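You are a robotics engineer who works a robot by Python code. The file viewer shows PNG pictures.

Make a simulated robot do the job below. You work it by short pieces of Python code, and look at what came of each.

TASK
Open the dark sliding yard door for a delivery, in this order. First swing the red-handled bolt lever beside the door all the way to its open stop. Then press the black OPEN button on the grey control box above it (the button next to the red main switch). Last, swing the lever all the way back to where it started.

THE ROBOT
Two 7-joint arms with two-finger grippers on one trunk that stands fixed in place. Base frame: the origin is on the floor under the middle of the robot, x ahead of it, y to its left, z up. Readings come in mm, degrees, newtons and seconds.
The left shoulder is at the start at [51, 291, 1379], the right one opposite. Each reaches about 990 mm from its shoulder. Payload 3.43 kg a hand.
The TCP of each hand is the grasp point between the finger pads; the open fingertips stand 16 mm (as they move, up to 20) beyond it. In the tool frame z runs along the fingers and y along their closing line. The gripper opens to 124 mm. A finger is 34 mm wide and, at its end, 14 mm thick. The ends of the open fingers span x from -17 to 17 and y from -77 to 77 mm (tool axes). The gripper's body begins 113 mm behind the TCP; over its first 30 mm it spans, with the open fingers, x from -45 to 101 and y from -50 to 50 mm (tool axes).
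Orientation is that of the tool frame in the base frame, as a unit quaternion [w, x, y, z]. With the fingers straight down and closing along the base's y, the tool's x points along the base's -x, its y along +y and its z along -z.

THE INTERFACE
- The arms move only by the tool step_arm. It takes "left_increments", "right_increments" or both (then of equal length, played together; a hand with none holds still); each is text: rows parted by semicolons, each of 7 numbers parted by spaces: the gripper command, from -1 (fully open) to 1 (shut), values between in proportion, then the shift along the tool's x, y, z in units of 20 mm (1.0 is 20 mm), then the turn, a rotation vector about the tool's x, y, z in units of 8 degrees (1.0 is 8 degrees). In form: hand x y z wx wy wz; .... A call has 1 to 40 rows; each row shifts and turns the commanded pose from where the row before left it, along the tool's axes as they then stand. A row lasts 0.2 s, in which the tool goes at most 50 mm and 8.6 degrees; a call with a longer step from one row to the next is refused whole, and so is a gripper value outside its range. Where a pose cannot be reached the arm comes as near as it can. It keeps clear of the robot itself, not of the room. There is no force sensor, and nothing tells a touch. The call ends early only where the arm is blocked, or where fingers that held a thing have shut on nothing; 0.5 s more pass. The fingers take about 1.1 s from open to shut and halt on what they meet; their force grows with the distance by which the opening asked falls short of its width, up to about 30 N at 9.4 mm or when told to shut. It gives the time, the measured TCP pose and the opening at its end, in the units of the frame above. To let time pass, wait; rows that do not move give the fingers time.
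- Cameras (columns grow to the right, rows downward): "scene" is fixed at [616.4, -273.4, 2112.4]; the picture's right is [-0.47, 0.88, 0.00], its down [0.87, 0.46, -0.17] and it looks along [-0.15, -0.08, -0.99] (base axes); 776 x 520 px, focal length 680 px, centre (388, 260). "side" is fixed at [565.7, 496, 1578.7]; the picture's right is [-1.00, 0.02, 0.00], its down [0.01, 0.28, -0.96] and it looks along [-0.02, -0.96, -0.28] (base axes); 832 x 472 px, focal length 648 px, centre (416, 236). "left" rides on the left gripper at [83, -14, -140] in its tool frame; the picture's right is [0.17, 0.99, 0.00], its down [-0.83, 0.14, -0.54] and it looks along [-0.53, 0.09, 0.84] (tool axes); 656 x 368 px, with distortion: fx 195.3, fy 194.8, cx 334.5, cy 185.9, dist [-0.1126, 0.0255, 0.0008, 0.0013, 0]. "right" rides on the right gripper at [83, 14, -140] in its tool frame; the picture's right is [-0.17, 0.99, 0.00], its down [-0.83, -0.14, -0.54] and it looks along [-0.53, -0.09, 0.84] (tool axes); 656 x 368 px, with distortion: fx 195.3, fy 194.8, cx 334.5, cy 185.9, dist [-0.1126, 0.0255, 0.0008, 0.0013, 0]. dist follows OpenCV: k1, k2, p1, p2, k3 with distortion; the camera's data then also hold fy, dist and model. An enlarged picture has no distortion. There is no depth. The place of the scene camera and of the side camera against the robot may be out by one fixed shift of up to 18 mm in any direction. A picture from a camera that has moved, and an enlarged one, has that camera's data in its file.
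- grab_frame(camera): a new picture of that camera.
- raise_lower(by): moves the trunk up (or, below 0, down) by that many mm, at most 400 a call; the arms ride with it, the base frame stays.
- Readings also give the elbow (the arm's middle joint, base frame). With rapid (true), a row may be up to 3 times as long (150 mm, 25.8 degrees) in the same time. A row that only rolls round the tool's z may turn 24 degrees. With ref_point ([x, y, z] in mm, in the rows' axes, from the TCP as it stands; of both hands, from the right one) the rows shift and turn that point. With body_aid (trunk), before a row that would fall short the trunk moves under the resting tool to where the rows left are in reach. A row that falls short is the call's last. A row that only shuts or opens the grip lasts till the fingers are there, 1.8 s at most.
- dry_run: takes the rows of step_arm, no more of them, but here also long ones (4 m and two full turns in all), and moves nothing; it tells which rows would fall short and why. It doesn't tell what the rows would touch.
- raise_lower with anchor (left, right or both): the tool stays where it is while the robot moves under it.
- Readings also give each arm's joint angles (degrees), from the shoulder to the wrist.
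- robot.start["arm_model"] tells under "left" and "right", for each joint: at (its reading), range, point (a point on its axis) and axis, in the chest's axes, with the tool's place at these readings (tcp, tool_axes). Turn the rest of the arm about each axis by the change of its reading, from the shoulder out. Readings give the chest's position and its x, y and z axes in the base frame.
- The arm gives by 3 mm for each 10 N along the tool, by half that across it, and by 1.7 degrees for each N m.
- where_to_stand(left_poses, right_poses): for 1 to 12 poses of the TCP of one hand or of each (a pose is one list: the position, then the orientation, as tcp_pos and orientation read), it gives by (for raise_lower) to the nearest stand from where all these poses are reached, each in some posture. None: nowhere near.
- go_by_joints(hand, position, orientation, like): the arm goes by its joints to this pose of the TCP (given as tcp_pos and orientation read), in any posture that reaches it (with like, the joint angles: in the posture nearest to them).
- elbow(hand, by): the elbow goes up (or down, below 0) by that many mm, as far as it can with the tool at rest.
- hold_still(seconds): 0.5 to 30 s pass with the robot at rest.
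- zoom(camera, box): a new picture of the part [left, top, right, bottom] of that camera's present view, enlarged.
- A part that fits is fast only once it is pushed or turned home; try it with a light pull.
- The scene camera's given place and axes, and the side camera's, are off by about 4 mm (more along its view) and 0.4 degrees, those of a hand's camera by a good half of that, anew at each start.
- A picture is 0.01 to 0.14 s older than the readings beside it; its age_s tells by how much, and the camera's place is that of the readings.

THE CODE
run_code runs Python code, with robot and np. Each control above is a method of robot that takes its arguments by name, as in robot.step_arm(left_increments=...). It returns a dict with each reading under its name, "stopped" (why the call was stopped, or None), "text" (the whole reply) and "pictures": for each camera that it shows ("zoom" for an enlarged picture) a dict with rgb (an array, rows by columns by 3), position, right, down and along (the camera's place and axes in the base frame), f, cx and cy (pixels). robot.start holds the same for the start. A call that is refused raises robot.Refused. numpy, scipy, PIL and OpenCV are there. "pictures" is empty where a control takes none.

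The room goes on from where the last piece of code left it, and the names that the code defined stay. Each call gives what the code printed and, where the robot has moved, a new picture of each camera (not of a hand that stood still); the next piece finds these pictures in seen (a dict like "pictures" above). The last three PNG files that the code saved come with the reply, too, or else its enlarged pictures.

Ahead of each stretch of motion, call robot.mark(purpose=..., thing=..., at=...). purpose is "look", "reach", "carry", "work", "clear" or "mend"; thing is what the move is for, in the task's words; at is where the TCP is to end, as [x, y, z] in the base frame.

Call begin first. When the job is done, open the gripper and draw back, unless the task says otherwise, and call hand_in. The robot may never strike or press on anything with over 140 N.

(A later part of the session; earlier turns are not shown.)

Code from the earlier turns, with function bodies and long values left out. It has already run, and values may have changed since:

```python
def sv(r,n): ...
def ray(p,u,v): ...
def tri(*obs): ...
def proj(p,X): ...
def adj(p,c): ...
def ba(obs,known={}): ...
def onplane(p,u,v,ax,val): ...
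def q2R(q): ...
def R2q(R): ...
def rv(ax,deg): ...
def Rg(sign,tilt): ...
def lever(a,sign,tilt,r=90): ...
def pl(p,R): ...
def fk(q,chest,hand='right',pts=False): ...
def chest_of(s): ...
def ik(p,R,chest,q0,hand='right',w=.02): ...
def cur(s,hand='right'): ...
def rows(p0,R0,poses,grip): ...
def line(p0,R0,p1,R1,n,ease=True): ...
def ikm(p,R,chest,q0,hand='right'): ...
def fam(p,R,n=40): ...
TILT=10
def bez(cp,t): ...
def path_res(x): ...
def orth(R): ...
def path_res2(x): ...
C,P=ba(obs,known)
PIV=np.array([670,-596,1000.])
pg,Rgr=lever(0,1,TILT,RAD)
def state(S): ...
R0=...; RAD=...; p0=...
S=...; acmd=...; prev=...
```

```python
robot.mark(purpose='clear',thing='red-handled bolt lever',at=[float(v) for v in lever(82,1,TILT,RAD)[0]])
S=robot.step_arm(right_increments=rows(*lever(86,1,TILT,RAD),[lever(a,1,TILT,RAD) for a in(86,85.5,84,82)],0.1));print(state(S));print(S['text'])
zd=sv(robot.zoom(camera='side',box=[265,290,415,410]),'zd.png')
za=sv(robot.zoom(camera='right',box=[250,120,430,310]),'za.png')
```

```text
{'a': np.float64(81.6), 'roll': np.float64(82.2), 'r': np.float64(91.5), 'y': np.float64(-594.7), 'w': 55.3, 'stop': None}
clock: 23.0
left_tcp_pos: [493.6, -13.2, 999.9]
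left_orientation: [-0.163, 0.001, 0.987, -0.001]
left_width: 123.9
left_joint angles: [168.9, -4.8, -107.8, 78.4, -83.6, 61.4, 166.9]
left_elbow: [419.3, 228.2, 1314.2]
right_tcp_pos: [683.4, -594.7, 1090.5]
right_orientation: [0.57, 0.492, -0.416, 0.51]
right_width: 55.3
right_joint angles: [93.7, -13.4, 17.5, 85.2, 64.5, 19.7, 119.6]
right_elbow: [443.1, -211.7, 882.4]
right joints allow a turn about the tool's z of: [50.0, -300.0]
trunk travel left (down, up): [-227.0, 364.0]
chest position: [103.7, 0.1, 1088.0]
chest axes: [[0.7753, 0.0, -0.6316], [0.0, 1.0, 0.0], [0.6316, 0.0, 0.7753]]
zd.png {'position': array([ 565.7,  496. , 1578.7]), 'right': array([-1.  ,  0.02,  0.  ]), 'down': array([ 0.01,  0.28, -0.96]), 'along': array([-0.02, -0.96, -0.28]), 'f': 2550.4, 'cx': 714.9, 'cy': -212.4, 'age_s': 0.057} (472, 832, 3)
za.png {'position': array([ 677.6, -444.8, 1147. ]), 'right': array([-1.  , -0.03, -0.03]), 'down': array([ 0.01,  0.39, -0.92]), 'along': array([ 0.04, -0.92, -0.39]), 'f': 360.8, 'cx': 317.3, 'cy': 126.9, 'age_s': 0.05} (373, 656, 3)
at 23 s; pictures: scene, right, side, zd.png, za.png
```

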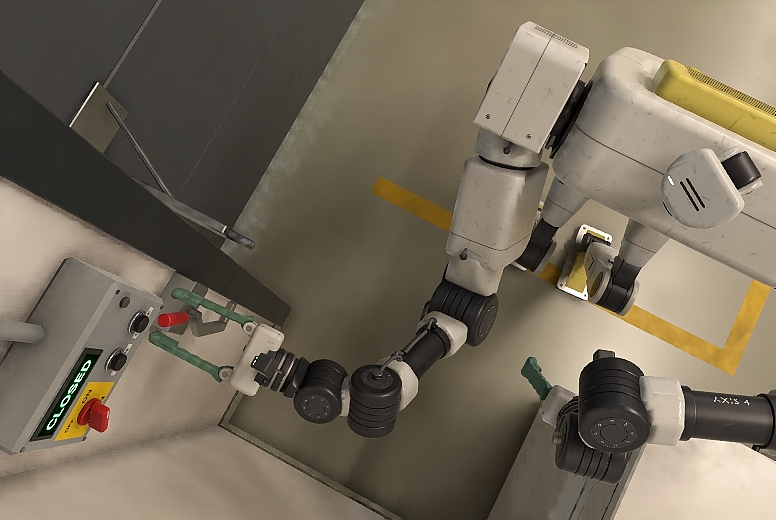

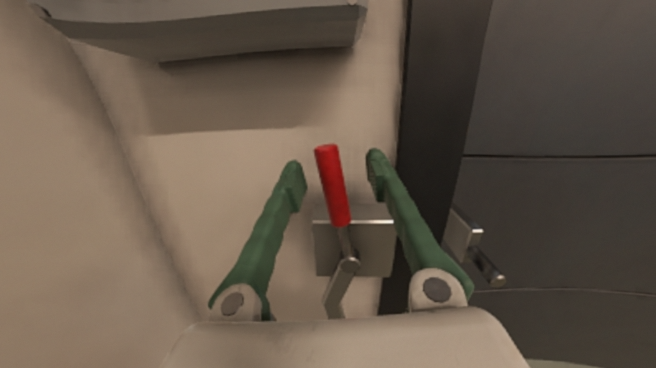

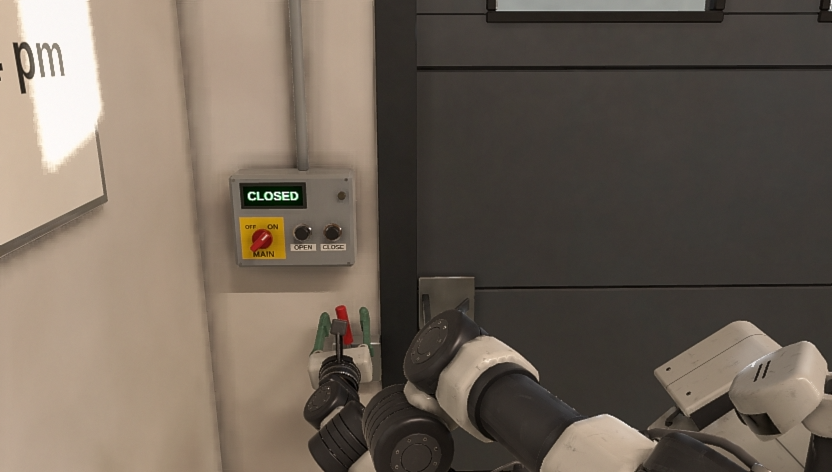

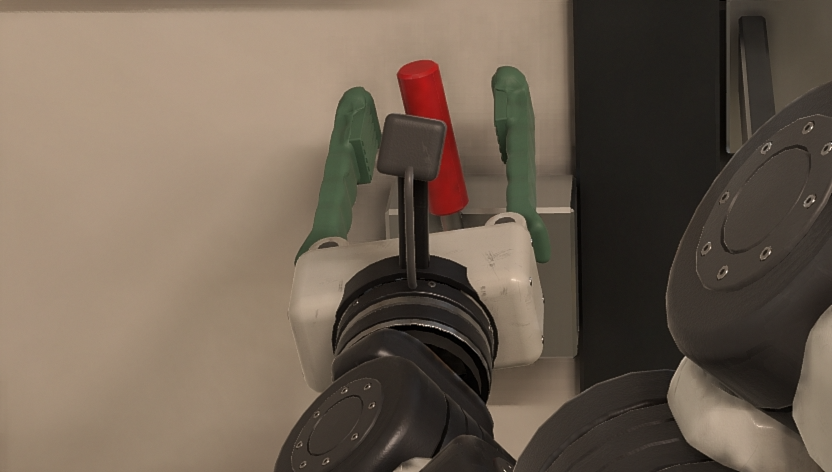

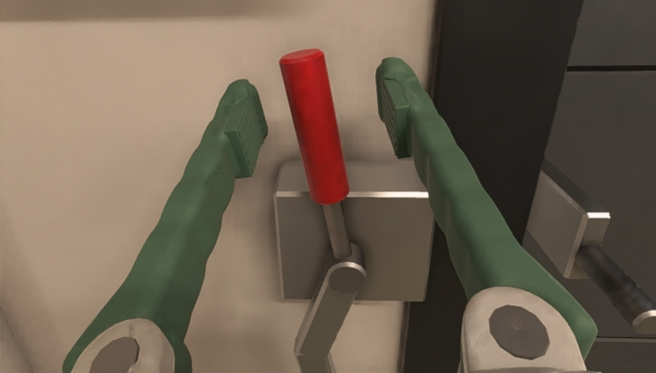

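```python
BTN=P['open'].copy();p0,R0=cur(S)
for tl in (0,5,10):
    Rb=rv([0,0,1],tl)@lever(90,1,0)[1];pb=BTN-48*Rb[:,2]
    cpp=[p0,p0-95*R0[:,2],np.array([pb[0]-5,-495,1225]),pb];n=12
    Rs=line(p0,R0,pb,Rb,n);way=[(bez(cpp,(i+1)/n),Rs[i][1]) for i in range(n)]
    print(tl,robot.dry_run(right_increments=rows(p0,R0,way+[(BTN-8*Rb[:,2],Rb)],0))['text'])
    print(ikm(pb,Rb,chest_of(S),np.array(S['right_joint angles'])))
print(np.array([w[0] for w in way]))
```

```text
0 right hand would fall short: row 10, 11, 12 (row 10: the arm would meet the robot's body; short by 19.0 mm and 1.0 degrees; another posture of the arm reaches the last pose; with body_aid the robot looks for a place from which the rows are in reach)
(array([135.39, -23.  ,  47.25,  51.95,  64.97,  46.41, 121.13]), np.float64(0.011404380009135552))
5 every row is in reach
(array([128.77, -23.  ,  34.13,  61.23,  67.89,  31.87, 118.35]), np.float64(0.011909527895832262))
10 every row is in reach
(array([123.45, -21.63,  24.3 ,  69.4 ,  70.07,  19.68, 115.16]), np.float64(0.012648941358758173))
[[ 683.85 -573.09 1089.78]
 [ 686.29 -554.94 1095.04]
 [ 690.34 -540.04 1105.33]
 [ 695.63 -528.2  1119.66]
 [ 701.82 -519.23 1137.09]
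 [ 708.52 -512.93 1156.64]
 [ 715.39 -509.11 1177.35]
 [ 722.05 -507.58 1198.25]
 [ 728.14 -508.13 1218.38]
 [ 733.3  -510.58 1236.78]
 [ 737.16 -514.73 1252.47]
 [ 739.37 -520.39 1264.5 ]]
at 23 s; pictures: scene, side
```

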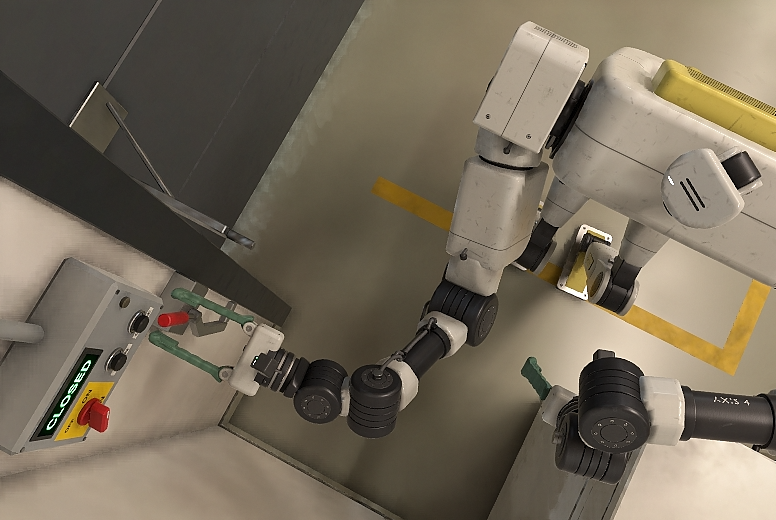

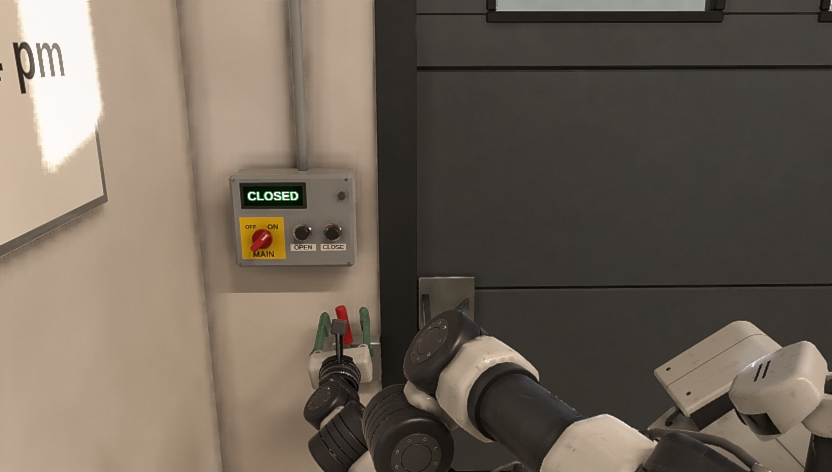

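```python
Rb=rv([0,0,1],8)@lever(90,1,0)[1];pb=BTN+[0,26,0]-20*Rb[:,2]
cpp=[p0,p0-95*R0[:,2],np.array([pb[0]-3,-495,1225]),pb];n=12
Rs=line(p0,R0,pb,Rb,n);way=[(bez(cpp,(i+1)/n),Rs[i][1]) for i in range(n)]
rw=rows(p0,R0,way,[.1,.1,.1]+[1]*9)
d=robot.dry_run(right_increments=rw)['text'];print(d)
if d.startswith('every'):
    robot.mark(purpose='reach',thing='black OPEN button',at=[float(v) for v in pb])
    S=robot.step_arm(right_increments=rw);print(S['text'],pb)
    zd=sv(robot.zoom(camera='side',box=[220,160,370,290]),'zd.png')
    za=sv(robot.zoom(camera='right',box=[260,90,420,200]),'za.png')
    zc=sv(robot.zoom(camera='scene',box=[60,300,220,440]),'zc.png')
    print(proj(adj(za,C['right']),BTN),proj(adj(za,C['right']),cur(S)[0]+20*Rb[:,2]))
```

```text
every row is in reach
clock: 25.9
left_tcp_pos: [493.6, -13.3, 999.8]
left_orientation: [-0.163, 0.001, 0.987, -0.001]
left_width: 123.9
left_joint angles: [168.7, -4.8, -107.8, 78.5, -83.5, 61.2, 167.0]
left_elbow: [418.4, 230.5, 1307.9]
right_tcp_pos: [745.5, -523.1, 1263.4]
right_orientation: [0.465, 0.534, -0.462, 0.534]
right_width: 0.2
right_joint angles: [124.1, -16.8, 17.2, 61.4, 78.3, 16.4, 123.0]
right_elbow: [489.0, -186.3, 1073.3]
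right joints allow a turn about the tool's z of: [0.0, -290.0]
trunk travel left (down, up): [-227.0, 364.0]
chest position: [104.1, 0.6, 1088.0]
chest axes: [[0.7759, 0.0001, -0.6309], [0.0, 1.0, 0.0001], [0.6309, -0.0001, 0.7759]] [ 744.92 -521.86 1264.5 ]
zd.png {'position': array([ 565.7,  496. , 1578.7]), 'right': array([-1.  ,  0.02,  0.  ]), 'down': array([ 0.01,  0.28, -0.96]), 'along': array([-0.02, -0.96, -0.28]), 'f': 2354.2, 'cx': 855.3, 'cy': 275.9, 'age_s': 0.052} (472, 832, 3)
za.png {'position': array([ 711.7, -385.4, 1343.6]), 'right': array([-0.98, -0.14, -0.16]), 'down': array([ 0.06,  0.55, -0.83]), 'along': array([ 0.2 , -0.82, -0.53]), 'f': 630.6, 'cx': 309.3, 'cy': 326.1, 'age_s': 0.045} (373, 656, 3)
zc.png {'position': array([ 616.4, -273.4, 2112.4]), 'right': array([-0.47,  0.88,  0.  ]), 'down': array([ 0.87,  0.46, -0.17]), 'along': array([-0.15, -0.08, -0.99]), 'f': 2525.2, 'cx': 1309.1, 'cy': -148.6, 'age_s': 0.105} (520, 776, 3)
[317.85 225.93] [305.   266.28]
at 26 s; pictures: scene, right, side, zd.png, za.png, zc.png
```

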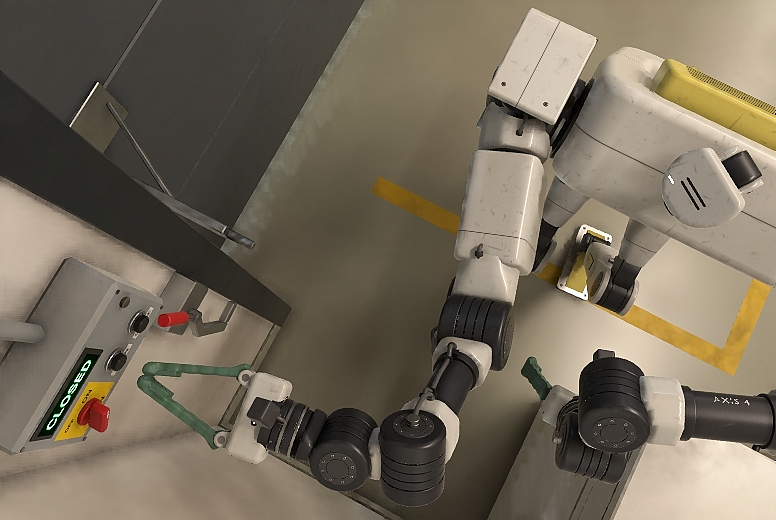

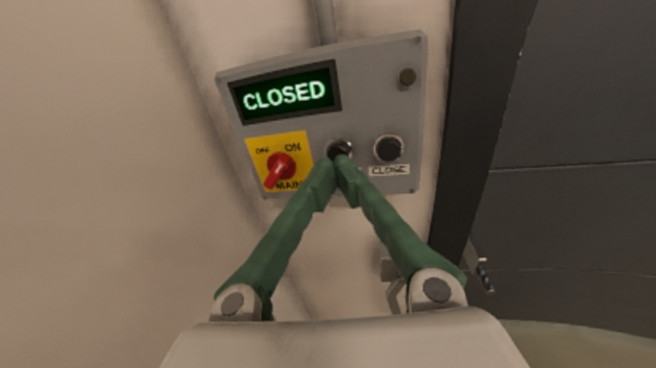

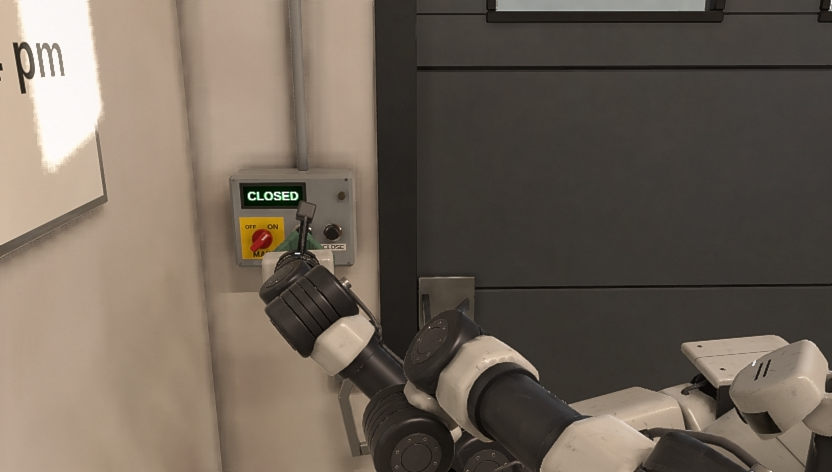

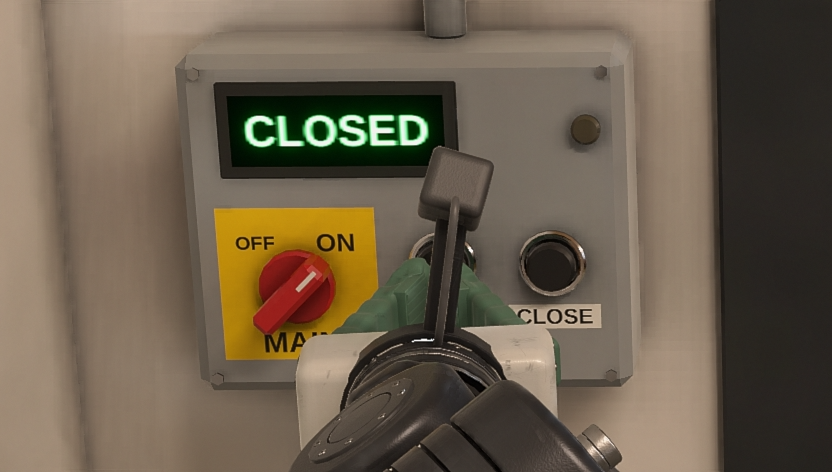

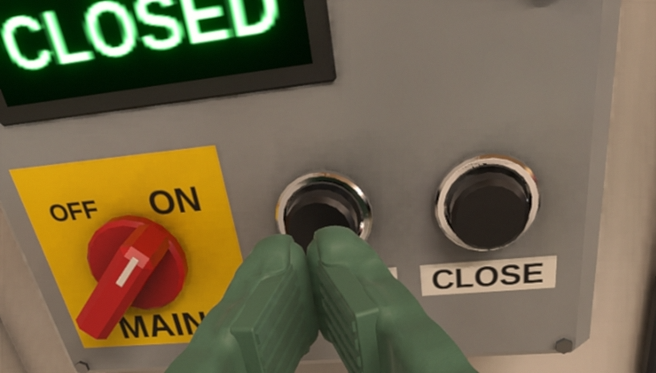

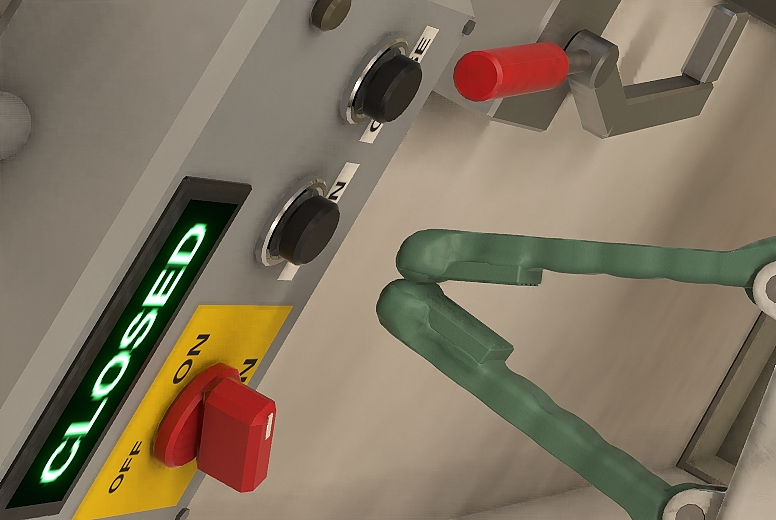

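```python
zc_=adj(zc,C['scene']);za_=adj(za,C['right'])
print('btn',onplane(zc_,319,233,2,BTN[2]),tri((zc_,319,233),(za_,321,230)))
print('close',tri((zc_,402,91),(za_,490,217)))
for z in (1263,1272,1278):print(z,onplane(zc_,398,250,2,z),onplane(zc_,378,296,2,z))
```

```text
btn [ 747.41 -565.82 1264.5 ] (array([ 747.09, -566.17, 1263.68]), array([0.45, 0.45]))
close (array([ 695.51, -566.83, 1262.67]), array([0.01, 0.01]))
1263 [ 740.26 -540.71 1263.  ] [ 755.89 -538.7  1263.  ]
1272 [ 738.94 -537.75 1272.  ] [ 754.4  -535.77 1272.  ]
1278 [ 738.06 -535.78 1278.  ] [ 753.41 -533.81 1278.  ]
at 26 s; pictures: none, as the robot has not moved
```

```python
p0,R0=cur(S)
robot.mark(purpose='work',thing='black OPEN button',at=[float(v) for v in p0+[.5,-36,0]])
S=robot.step_arm(right_increments=rows(p0,R0,[(p0+np.array([.5*d/36,-d,0]),R0) for d in(9,18,25,30,33,36)],1));print(S['text'])
za=sv(robot.zoom(camera='right',box=[200,30,440,210]),'za.png')
zc=sv(robot.zoom(camera='scene',box=[30,290,220,450]),'zc.png')
```

```text
clock: 27.3
left_tcp_pos: [494.0, -12.4, 1002.0]
left_orientation: [-0.163, 0.001, 0.987, 0.0]
left_width: 123.9
left_joint angles: [168.7, -4.8, -107.8, 78.5, -83.5, 61.2, 167.0]
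left_elbow: [417.8, 232.2, 1311.4]
right_tcp_pos: [745.8, -556.0, 1264.1]
right_orientation: [0.466, 0.533, -0.462, 0.534]
right_width: 0.2
right_joint angles: [123.6, -14.1, 18.2, 62.6, 75.6, 14.2, 121.7]
right_elbow: [496.7, -204.4, 1073.4]
right joints allow a turn about the tool's z of: [20.0, -300.0]
trunk travel left (down, up): [-227.0, 364.0]
chest position: [102.2, 1.1, 1089.1]
chest axes: [[0.776, -0.0006, -0.6308], [-0.0001, 1.0, -0.001], [0.6308, 0.0008, 0.776]]
za.png {'position': array([ 710.9, -417.7, 1345.1]), 'right': array([-0.98, -0.14, -0.16]), 'down': array([ 0.06,  0.55, -0.83]), 'along': array([ 0.2 , -0.82, -0.53]), 'f': 361.0, 'cx': 360.9, 'cy': 325.8, 'age_s': 0.029} (373, 656, 3)
zc.png {'position': array([ 616.4, -273.4, 2112.4]), 'right': array([-0.47,  0.88,  0.  ]), 'down': array([ 0.87,  0.46, -0.17]), 'along': array([-0.15, -0.08, -0.99]), 'f': 2209.5, 'cx': 1242.8, 'cy': -97.5, 'age_s': 0.113} (520, 776, 3)
at 28 s; pictures: scene, right, side, za.png, zc.png
```

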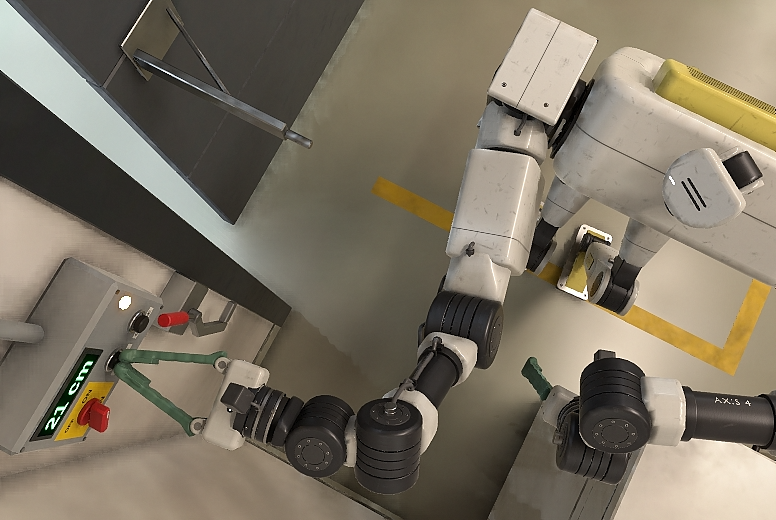

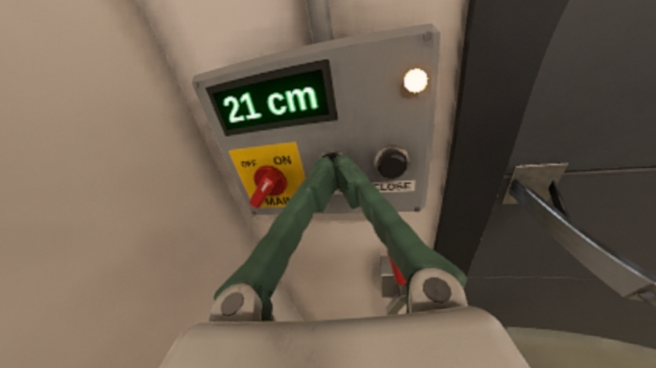

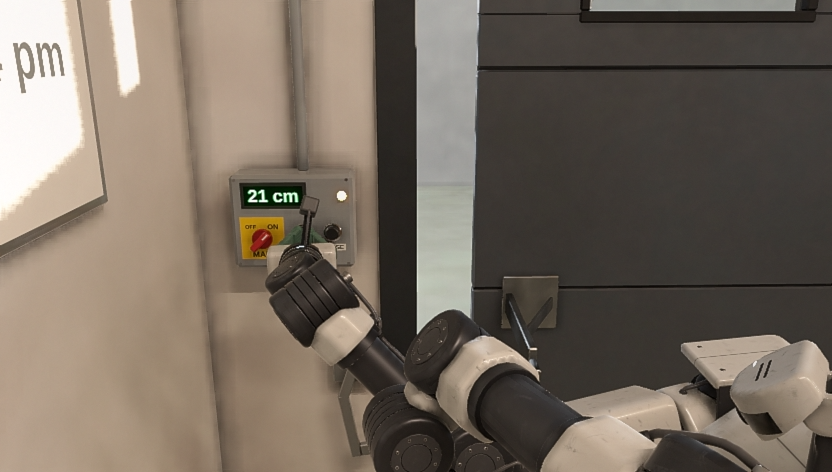

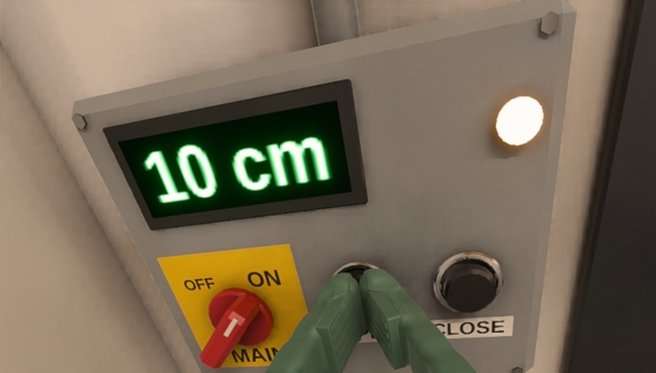

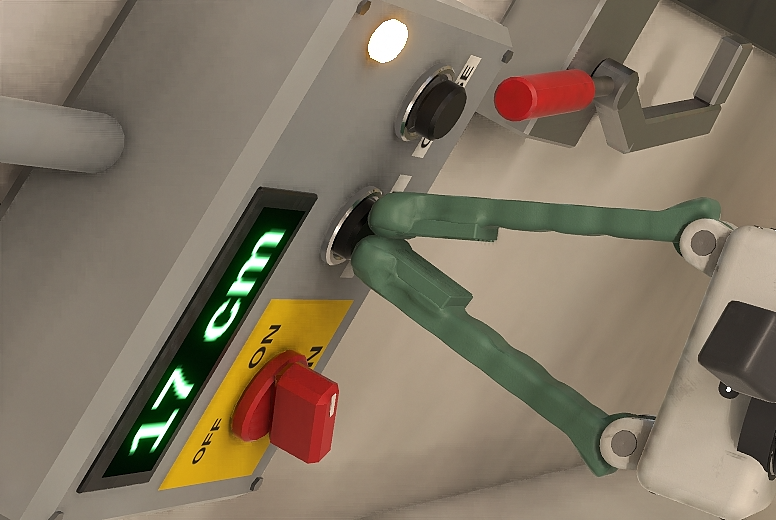

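```python
S=robot.hold_still(seconds=1.0);print(S['clock'],S['right_tcp_pos'])
g=sv(robot.grab_frame(camera='side'),'g.png')
```

```text
31.1 [745.8, -556.0, 1264.1]
g.png {'position': array([ 565.7,  496. , 1578.7]), 'right': array([-1.  ,  0.02,  0.  ]), 'down': array([ 0.01,  0.28, -0.96]), 'along': array([-0.02, -0.96, -0.28]), 'f': 648.4, 'cx': 416.0, 'cy': 236.0, 'age_s': 0.095} (472, 832, 3)
at 32 s; pictures: scene, side, g.png
```

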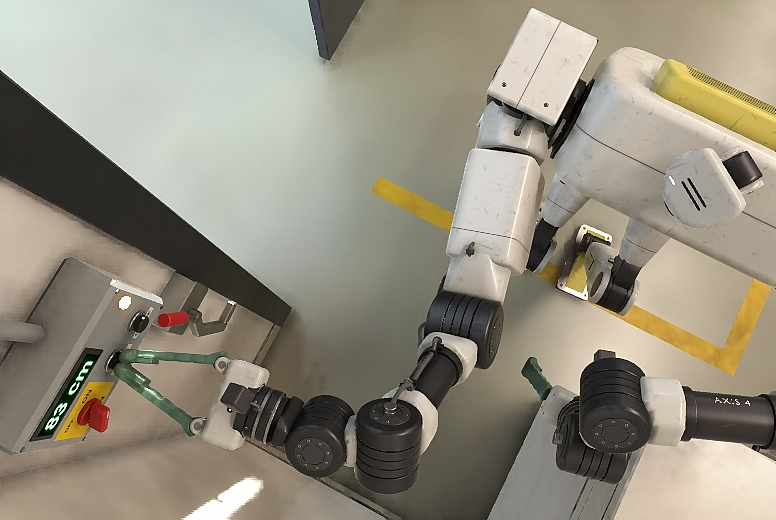

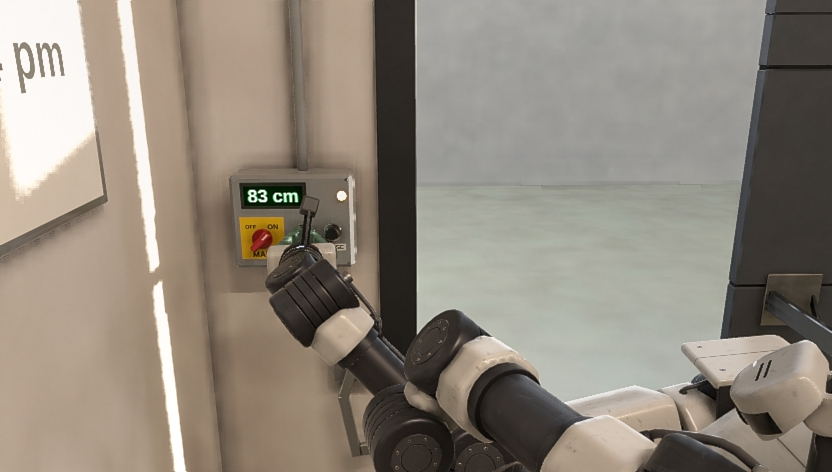

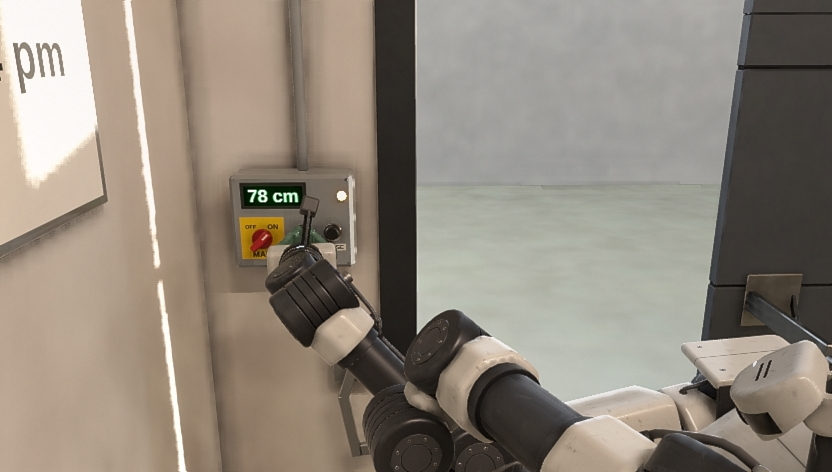

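```python
r=robot.grab_frame(camera='side');g=sv(r,'g.png');print(r.get('clock'))
```

```text
g.png {'position': array([ 565.7,  496. , 1578.7]), 'right': array([-1.  ,  0.02,  0.  ]), 'down': array([ 0.01,  0.28, -0.96]), 'along': array([-0.02, -0.96, -0.28]), 'f': 648.4, 'cx': 416.0, 'cy': 236.0, 'age_s': 0.108} (472, 832, 3)
None
at 34 s; pictures: g.png
```

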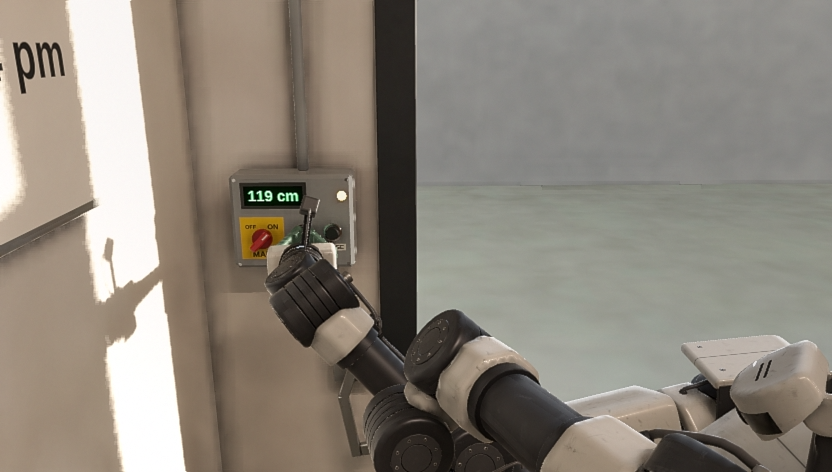

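```python
r=robot.grab_frame(camera='side');g=sv(r,'g.png')
```

```text
g.png {'position': array([ 565.7,  496. , 1578.7]), 'right': array([-1.  ,  0.02,  0.  ]), 'down': array([ 0.01,  0.28, -0.96]), 'along': array([-0.02, -0.96, -0.28]), 'f': 648.4, 'cx': 416.0, 'cy': 236.0, 'age_s': 0.116} (472, 832, 3)
at 36 s; pictures: g.png
```

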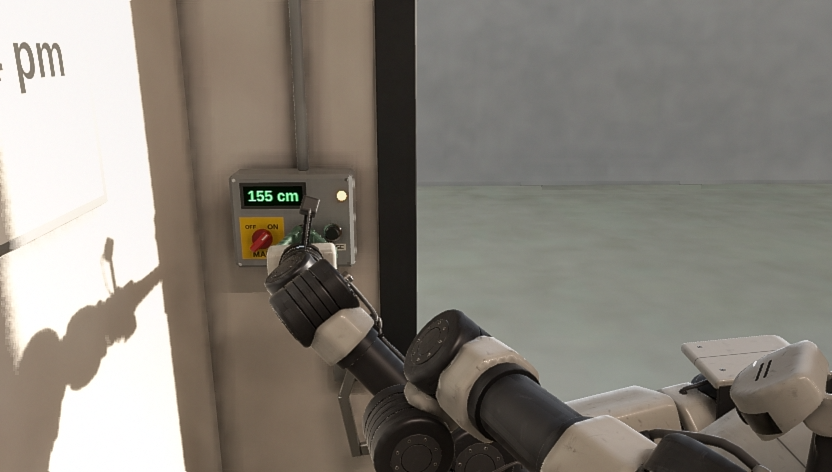

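```python
r=robot.grab_frame(camera='side');g=sv(r,'g.png')
```

```text
g.png {'position': array([ 565.7,  496. , 1578.7]), 'right': array([-1.  ,  0.02,  0.  ]), 'down': array([ 0.01,  0.28, -0.96]), 'along': array([-0.02, -0.96, -0.28]), 'f': 648.4, 'cx': 416.0, 'cy': 236.0, 'age_s': 0.058} (472, 832, 3)
at 38 s; pictures: g.png
```

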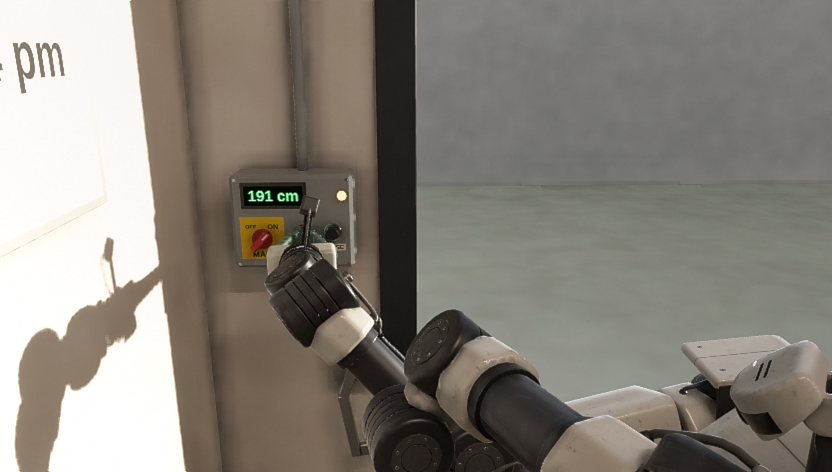

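```python
r=robot.grab_frame(camera='side');g=sv(r,'g.png')
```

```text
g.png {'position': array([ 565.7,  496. , 1578.7]), 'right': array([-1.  ,  0.02,  0.  ]), 'down': array([ 0.01,  0.28, -0.96]), 'along': array([-0.02, -0.96, -0.28]), 'f': 648.4, 'cx': 416.0, 'cy': 236.0, 'age_s': 0.094} (472, 832, 3)
at 38 s; pictures: g.png
```

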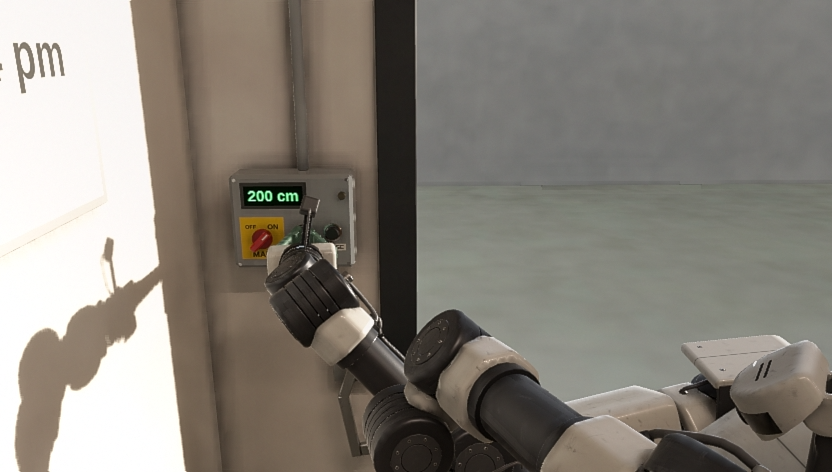

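```python
tp=onplane(adj(zc,C['scene']),512,98,1,-596);print('tip',tp,np.degrees(np.arccos((tp[0]-670)/119)))
pc=p0+np.array([.5,-36,0]);Rc=R0
pg,Rgr=lever(80,1,TILT,RAD)
pa=pc+[0,30,0]
cpp=[pa,np.array([pa[0]-3,-488,1240]),pg-100*Rgr[:,2],pg];n=12
Rs=line(pa,Rc,pg,Rgr,n-2)+[(pg,Rgr)]*2
way=[(pc+[0,13,0],Rc),(pa,Rc)]+[(bez(cpp,(i+1)/n),Rs[i][1]) for i in range(n)]
rw=rows(pc,Rc,way,[1,1,1]+[.1]*11)
d=robot.dry_run(right_increments=rw)['text'];print(d);print(np.array([w[0] for w in way]))
if d.startswith('every'):
    robot.mark(purpose='reach',thing='red-handled bolt lever',at=[float(v) for v in pg])
    S=robot.step_arm(right_increments=rw);print(S['text'],pg,state(S))
    za=sv(robot.zoom(camera='right',box=[250,120,430,310]),'za.png')
```

```text
tip [ 690.26 -596.   1122.48] 80.19959724384168
every row is in reach
[[ 746.   -546.1  1263.4 ]
 [ 746.   -529.1  1263.4 ]
 [ 744.13 -519.9  1254.74]
 [ 740.29 -512.95 1241.23]
 [ 734.91 -508.37 1224.  ]
 [ 728.4  -506.29 1204.2 ]
 [ 721.18 -506.86 1182.96]
 [ 713.66 -510.21 1161.42]
 [ 706.27 -516.46 1140.73]
 [ 699.43 -525.75 1122.02]
 [ 693.54 -538.22 1106.43]
 [ 689.04 -554.   1095.11]
 [ 686.33 -573.21 1089.19]
 [ 685.84 -596.   1089.81]]
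clock: 41.3
left_tcp_pos: [493.1, -12.8, 999.3]
left_orientation: [-0.163, 0.001, 0.987, -0.001]
left_width: 123.9
left_joint angles: [168.7, -4.8, -107.8, 78.4, -83.5, 61.2, 166.9]
left_elbow: [419.0, 226.9, 1312.6]
right_tcp_pos: [684.4, -595.3, 1091.7]
right_orientation: [0.579, 0.498, -0.408, 0.5]
right_width: 55.2
right_joint angles: [93.6, -10.9, 13.6, 83.4, 69.0, 17.7, 120.1]
right_elbow: [447.3, -225.7, 880.7]
right joints allow a turn about the tool's z of: [60.0, -290.0]
trunk travel left (down, up): [-227.0, 364.0]
chest position: [103.8, -0.1, 1089.5]
chest axes: [[0.7758, -0.0001, -0.631], [0.0, 1.0, -0.0001], [0.631, 0.0001, 0.7758]] [ 685.84 -596.   1089.81] {'a': np.float64(81.1), 'roll': np.float64(80.3), 'r': np.float64(92.8), 'y': np.float64(-595.3), 'w': 55.2, 'stop': None}
za.png {'position': array([ 682.2, -443.5, 1148.2]), 'right': array([-1.  , -0.03,  0.01]), 'down': array([-0.02,  0.39, -0.92]), 'along': array([ 0.02, -0.92, -0.39]), 'f': 360.8, 'cx': 317.3, 'cy': 126.9, 'age_s': 0.044} (373, 656, 3)
at 41 s; pictures: scene, right, side, za.png
```

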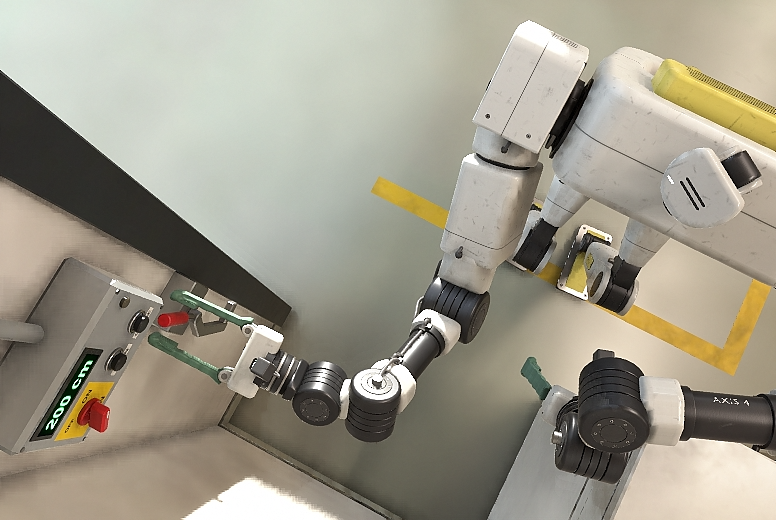

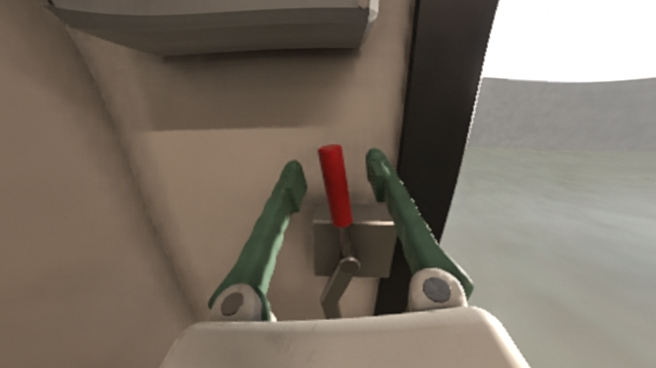

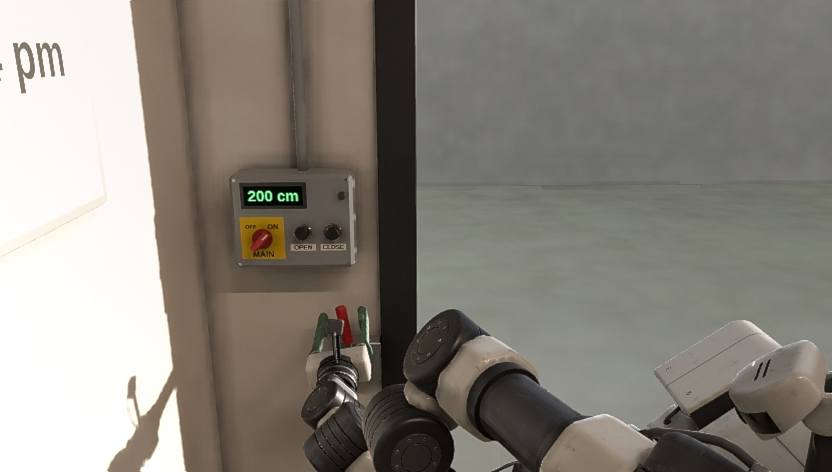

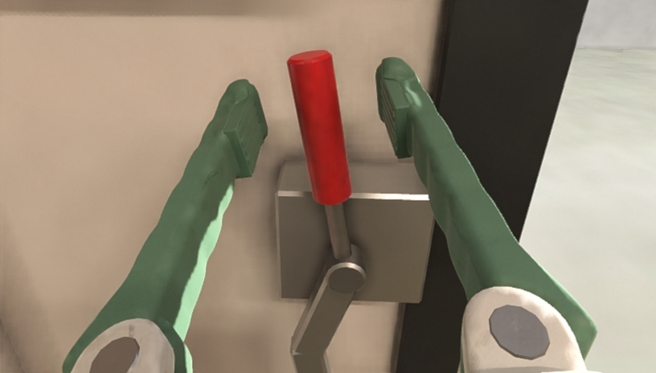

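```python
RAD=92.3
robot.mark(purpose='work',thing='red-handled bolt lever',at=[float(v) for v in lever(0,1,TILT,RAD)[0]])
S=robot.step_arm(right_increments='1 0 0 0 0 0 0');print(state(S))
if 13<S['right_width']<20:
    ang=[78,74,69,63,57,51,45,39,33,27,21,15,10,6,3,0.5,-1,-2]
    S=robot.step_arm(right_increments=rows(*lever(80,1,TILT,RAD),[lever(a,1,TILT,RAD) for a in ang],1));print(state(S));print(S['text'])
zd=sv(robot.zoom(camera='side',box=[265,330,395,410]),'zd.png')
```

```text
{'a': np.float64(79.6), 'roll': np.float64(80.2), 'r': np.float64(92.6), 'y': np.float64(-596.8), 'w': 15.6, 'stop': None}
{'a': np.float64(0.4), 'roll': np.float64(-1.2), 'r': np.float64(91.9), 'y': np.float64(-597.4), 'w': 15.0, 'stop': None}
clock: 46.2
left_tcp_pos: [492.7, -13.2, 999.6]
left_orientation: [-0.162, 0.0, 0.987, -0.001]
left_width: 123.9
left_joint angles: [168.8, -4.8, -107.8, 78.4, -83.6, 61.3, 166.8]
left_elbow: [418.5, 226.7, 1310.5]
right_tcp_pos: [761.9, -597.4, 1000.6]
right_orientation: [0.705, 0.704, 0.068, 0.053]
right_width: 15.0
right_joint angles: [95.7, -9.0, 14.6, 68.1, 71.8, 8.1, 52.6]
right_elbow: [457.2, -237.6, 890.0]
right joints allow a turn about the tool's z of: [100.0, -230.0]
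trunk travel left (down, up): [-227.0, 364.0]
chest position: [102.1, -0.5, 1088.1]
chest axes: [[0.7757, 0.0003, -0.6311], [0.0, 1.0, 0.0004], [0.6311, -0.0004, 0.7757]]
zd.png {'position': array([ 565.7,  496. , 1578.7]), 'right': array([-1.  ,  0.02,  0.  ]), 'down': array([ 0.01,  0.28, -0.96]), 'along': array([-0.02, -0.96, -0.28]), 'f': 3825.6, 'cx': 923.4, 'cy': -554.6, 'age_s': 0.088} (472, 832, 3)
at 46 s; pictures: scene, right, side, zd.png
```

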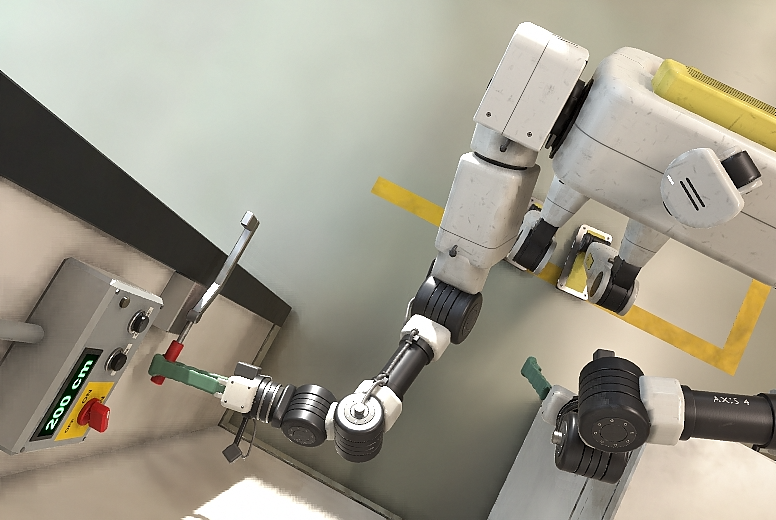

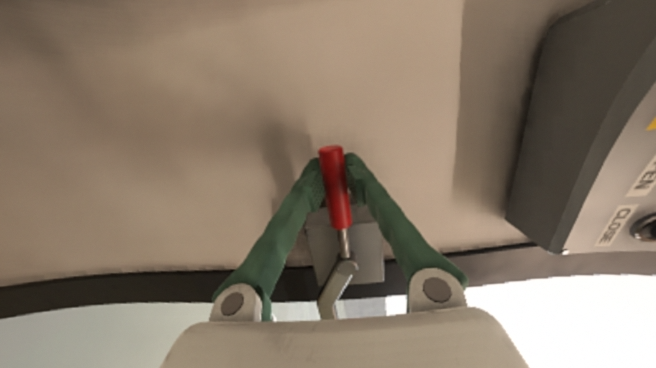

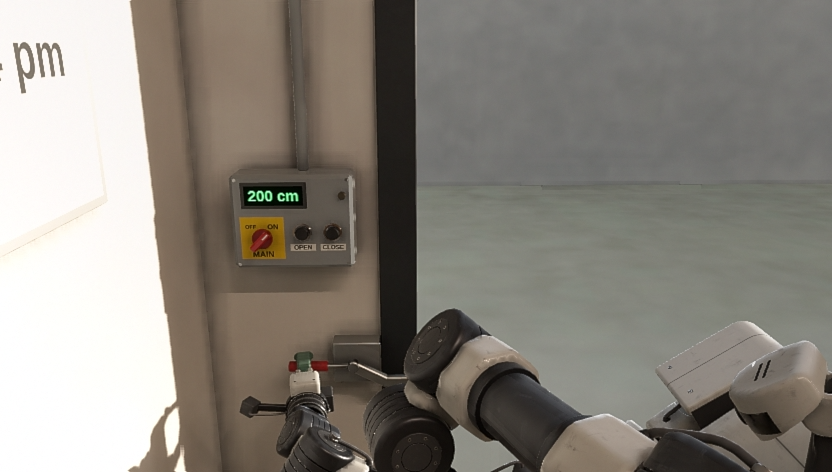

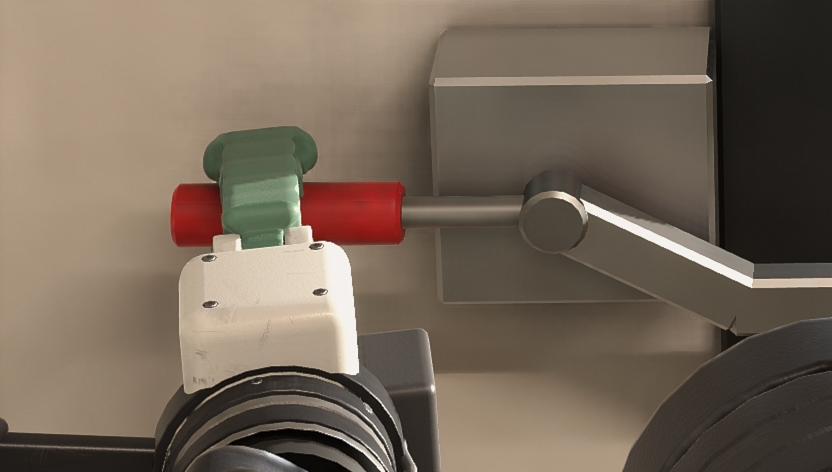

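```python
pc,Rc=lever(-2,1,TILT,RAD);pe=pc+np.array([-8,105,3])
way=[(pc,Rc),(pc+[0,1,1],Rc)]+line(pc+[0,1,1],Rc,pe,Rc,6)
rw=rows(pc,Rc,way,-1)
d=robot.dry_run(right_increments=rw)['text'];print(d)
if d.startswith('every'):
    robot.mark(purpose='clear',thing='red-handled bolt lever',at=[float(v) for v in pe])
    S=robot.step_arm(right_increments=rw);print(S['text'])
    zd=sv(robot.zoom(camera='side',box=[270,265,490,405]),'zd.png')
    z3b=sv(robot.zoom(camera='side',box=[220,160,370,275]),'z3b.png')
```

```text
every row is in reach
clock: 49.3
left_tcp_pos: [493.0, -12.7, 999.5]
left_orientation: [-0.162, 0.0, 0.987, -0.001]
left_width: 123.9
left_joint angles: [168.8, -4.8, -107.8, 78.4, -83.7, 61.3, 166.8]
left_elbow: [418.5, 226.7, 1310.5]
right_tcp_pos: [753.7, -490.3, 1000.6]
right_orientation: [0.703, 0.706, 0.071, 0.052]
right_width: 124.1
right_joint angles: [94.6, -18.9, 10.7, 69.8, 78.4, 15.4, 51.6]
right_elbow: [440.3, -174.1, 891.0]
right joints allow a turn about the tool's z of: [50.0, -220.0]
trunk travel left (down, up): [-227.0, 364.0]
chest position: [102.5, -0.0, 1088.1]
chest axes: [[0.7755, 0.0, -0.6314], [0.0, 1.0, 0.0], [0.6314, 0.0, 0.7755]]
zd.png {'position': array([ 565.7,  496. , 1578.7]), 'right': array([-1.  ,  0.02,  0.  ]), 'down': array([ 0.01,  0.28, -0.96]), 'along': array([-0.02, -0.96, -0.28]), 'f': 2186.1, 'cx': 537.4, 'cy': -97.8, 'age_s': 0.068} (472, 832, 3)
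z3b.png {'position': array([ 565.7,  496. , 1578.7]), 'right': array([-1.  ,  0.02,  0.  ]), 'down': array([ 0.01,  0.28, -0.96]), 'along': array([-0.02, -0.96, -0.28]), 'f': 2661.3, 'cx': 912.6, 'cy': 311.9, 'age_s': 0.068} (472, 832, 3)
at 49 s; pictures: scene, right, side, zd.png, z3b.png
```

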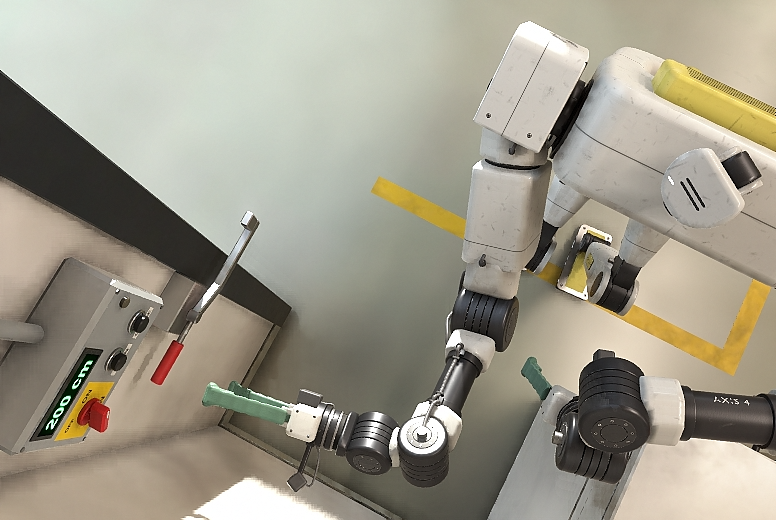

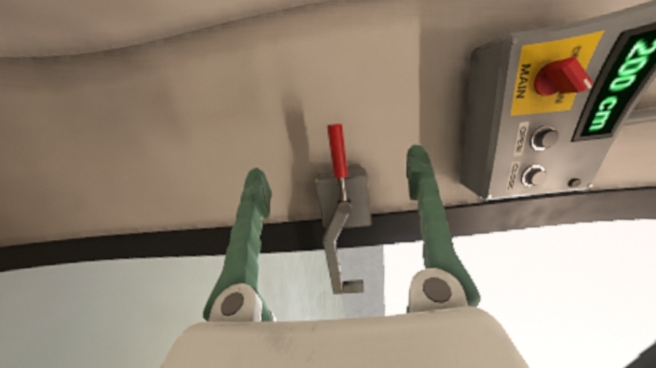

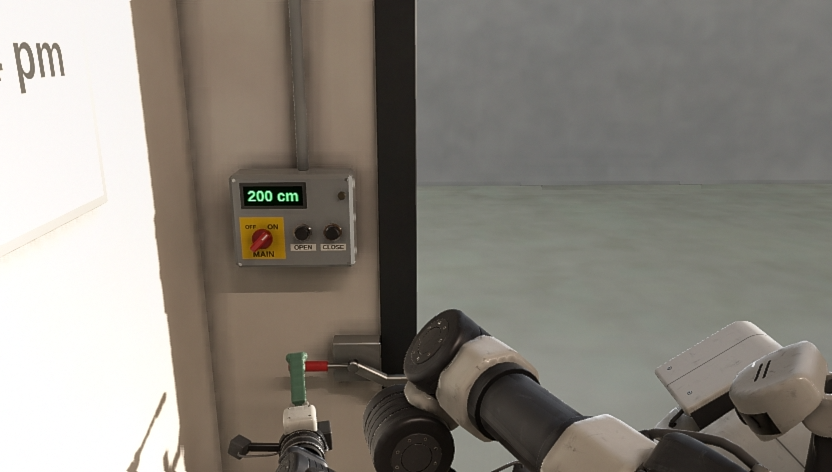

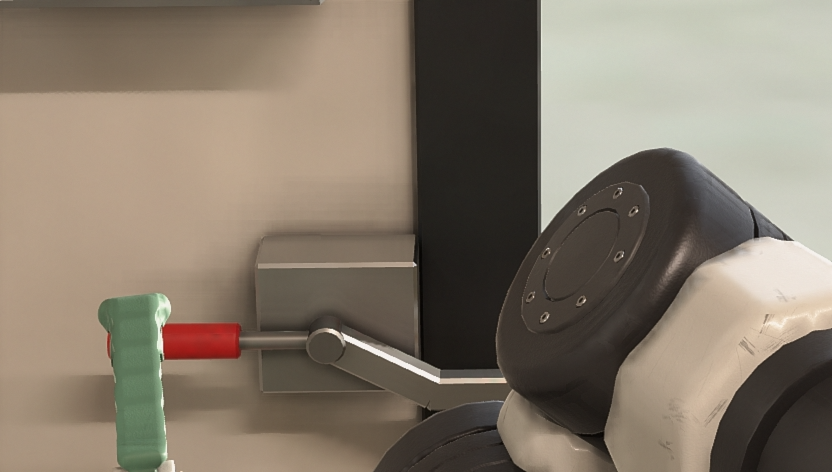

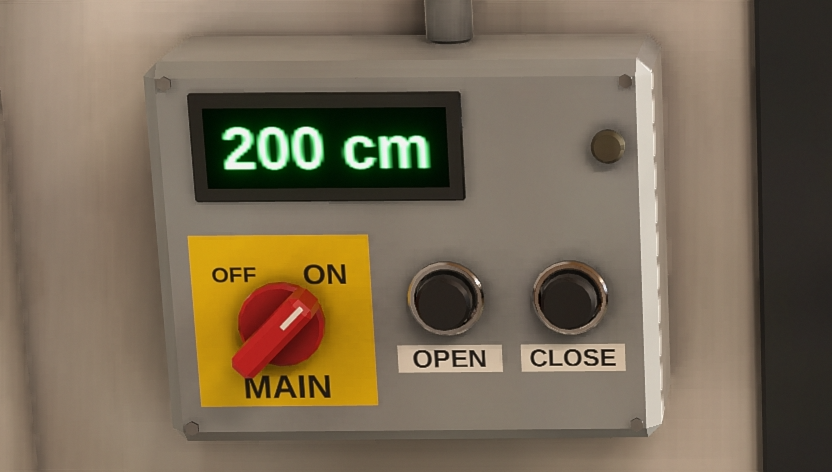

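Request:
hand_in()

```text
Handed in.
```

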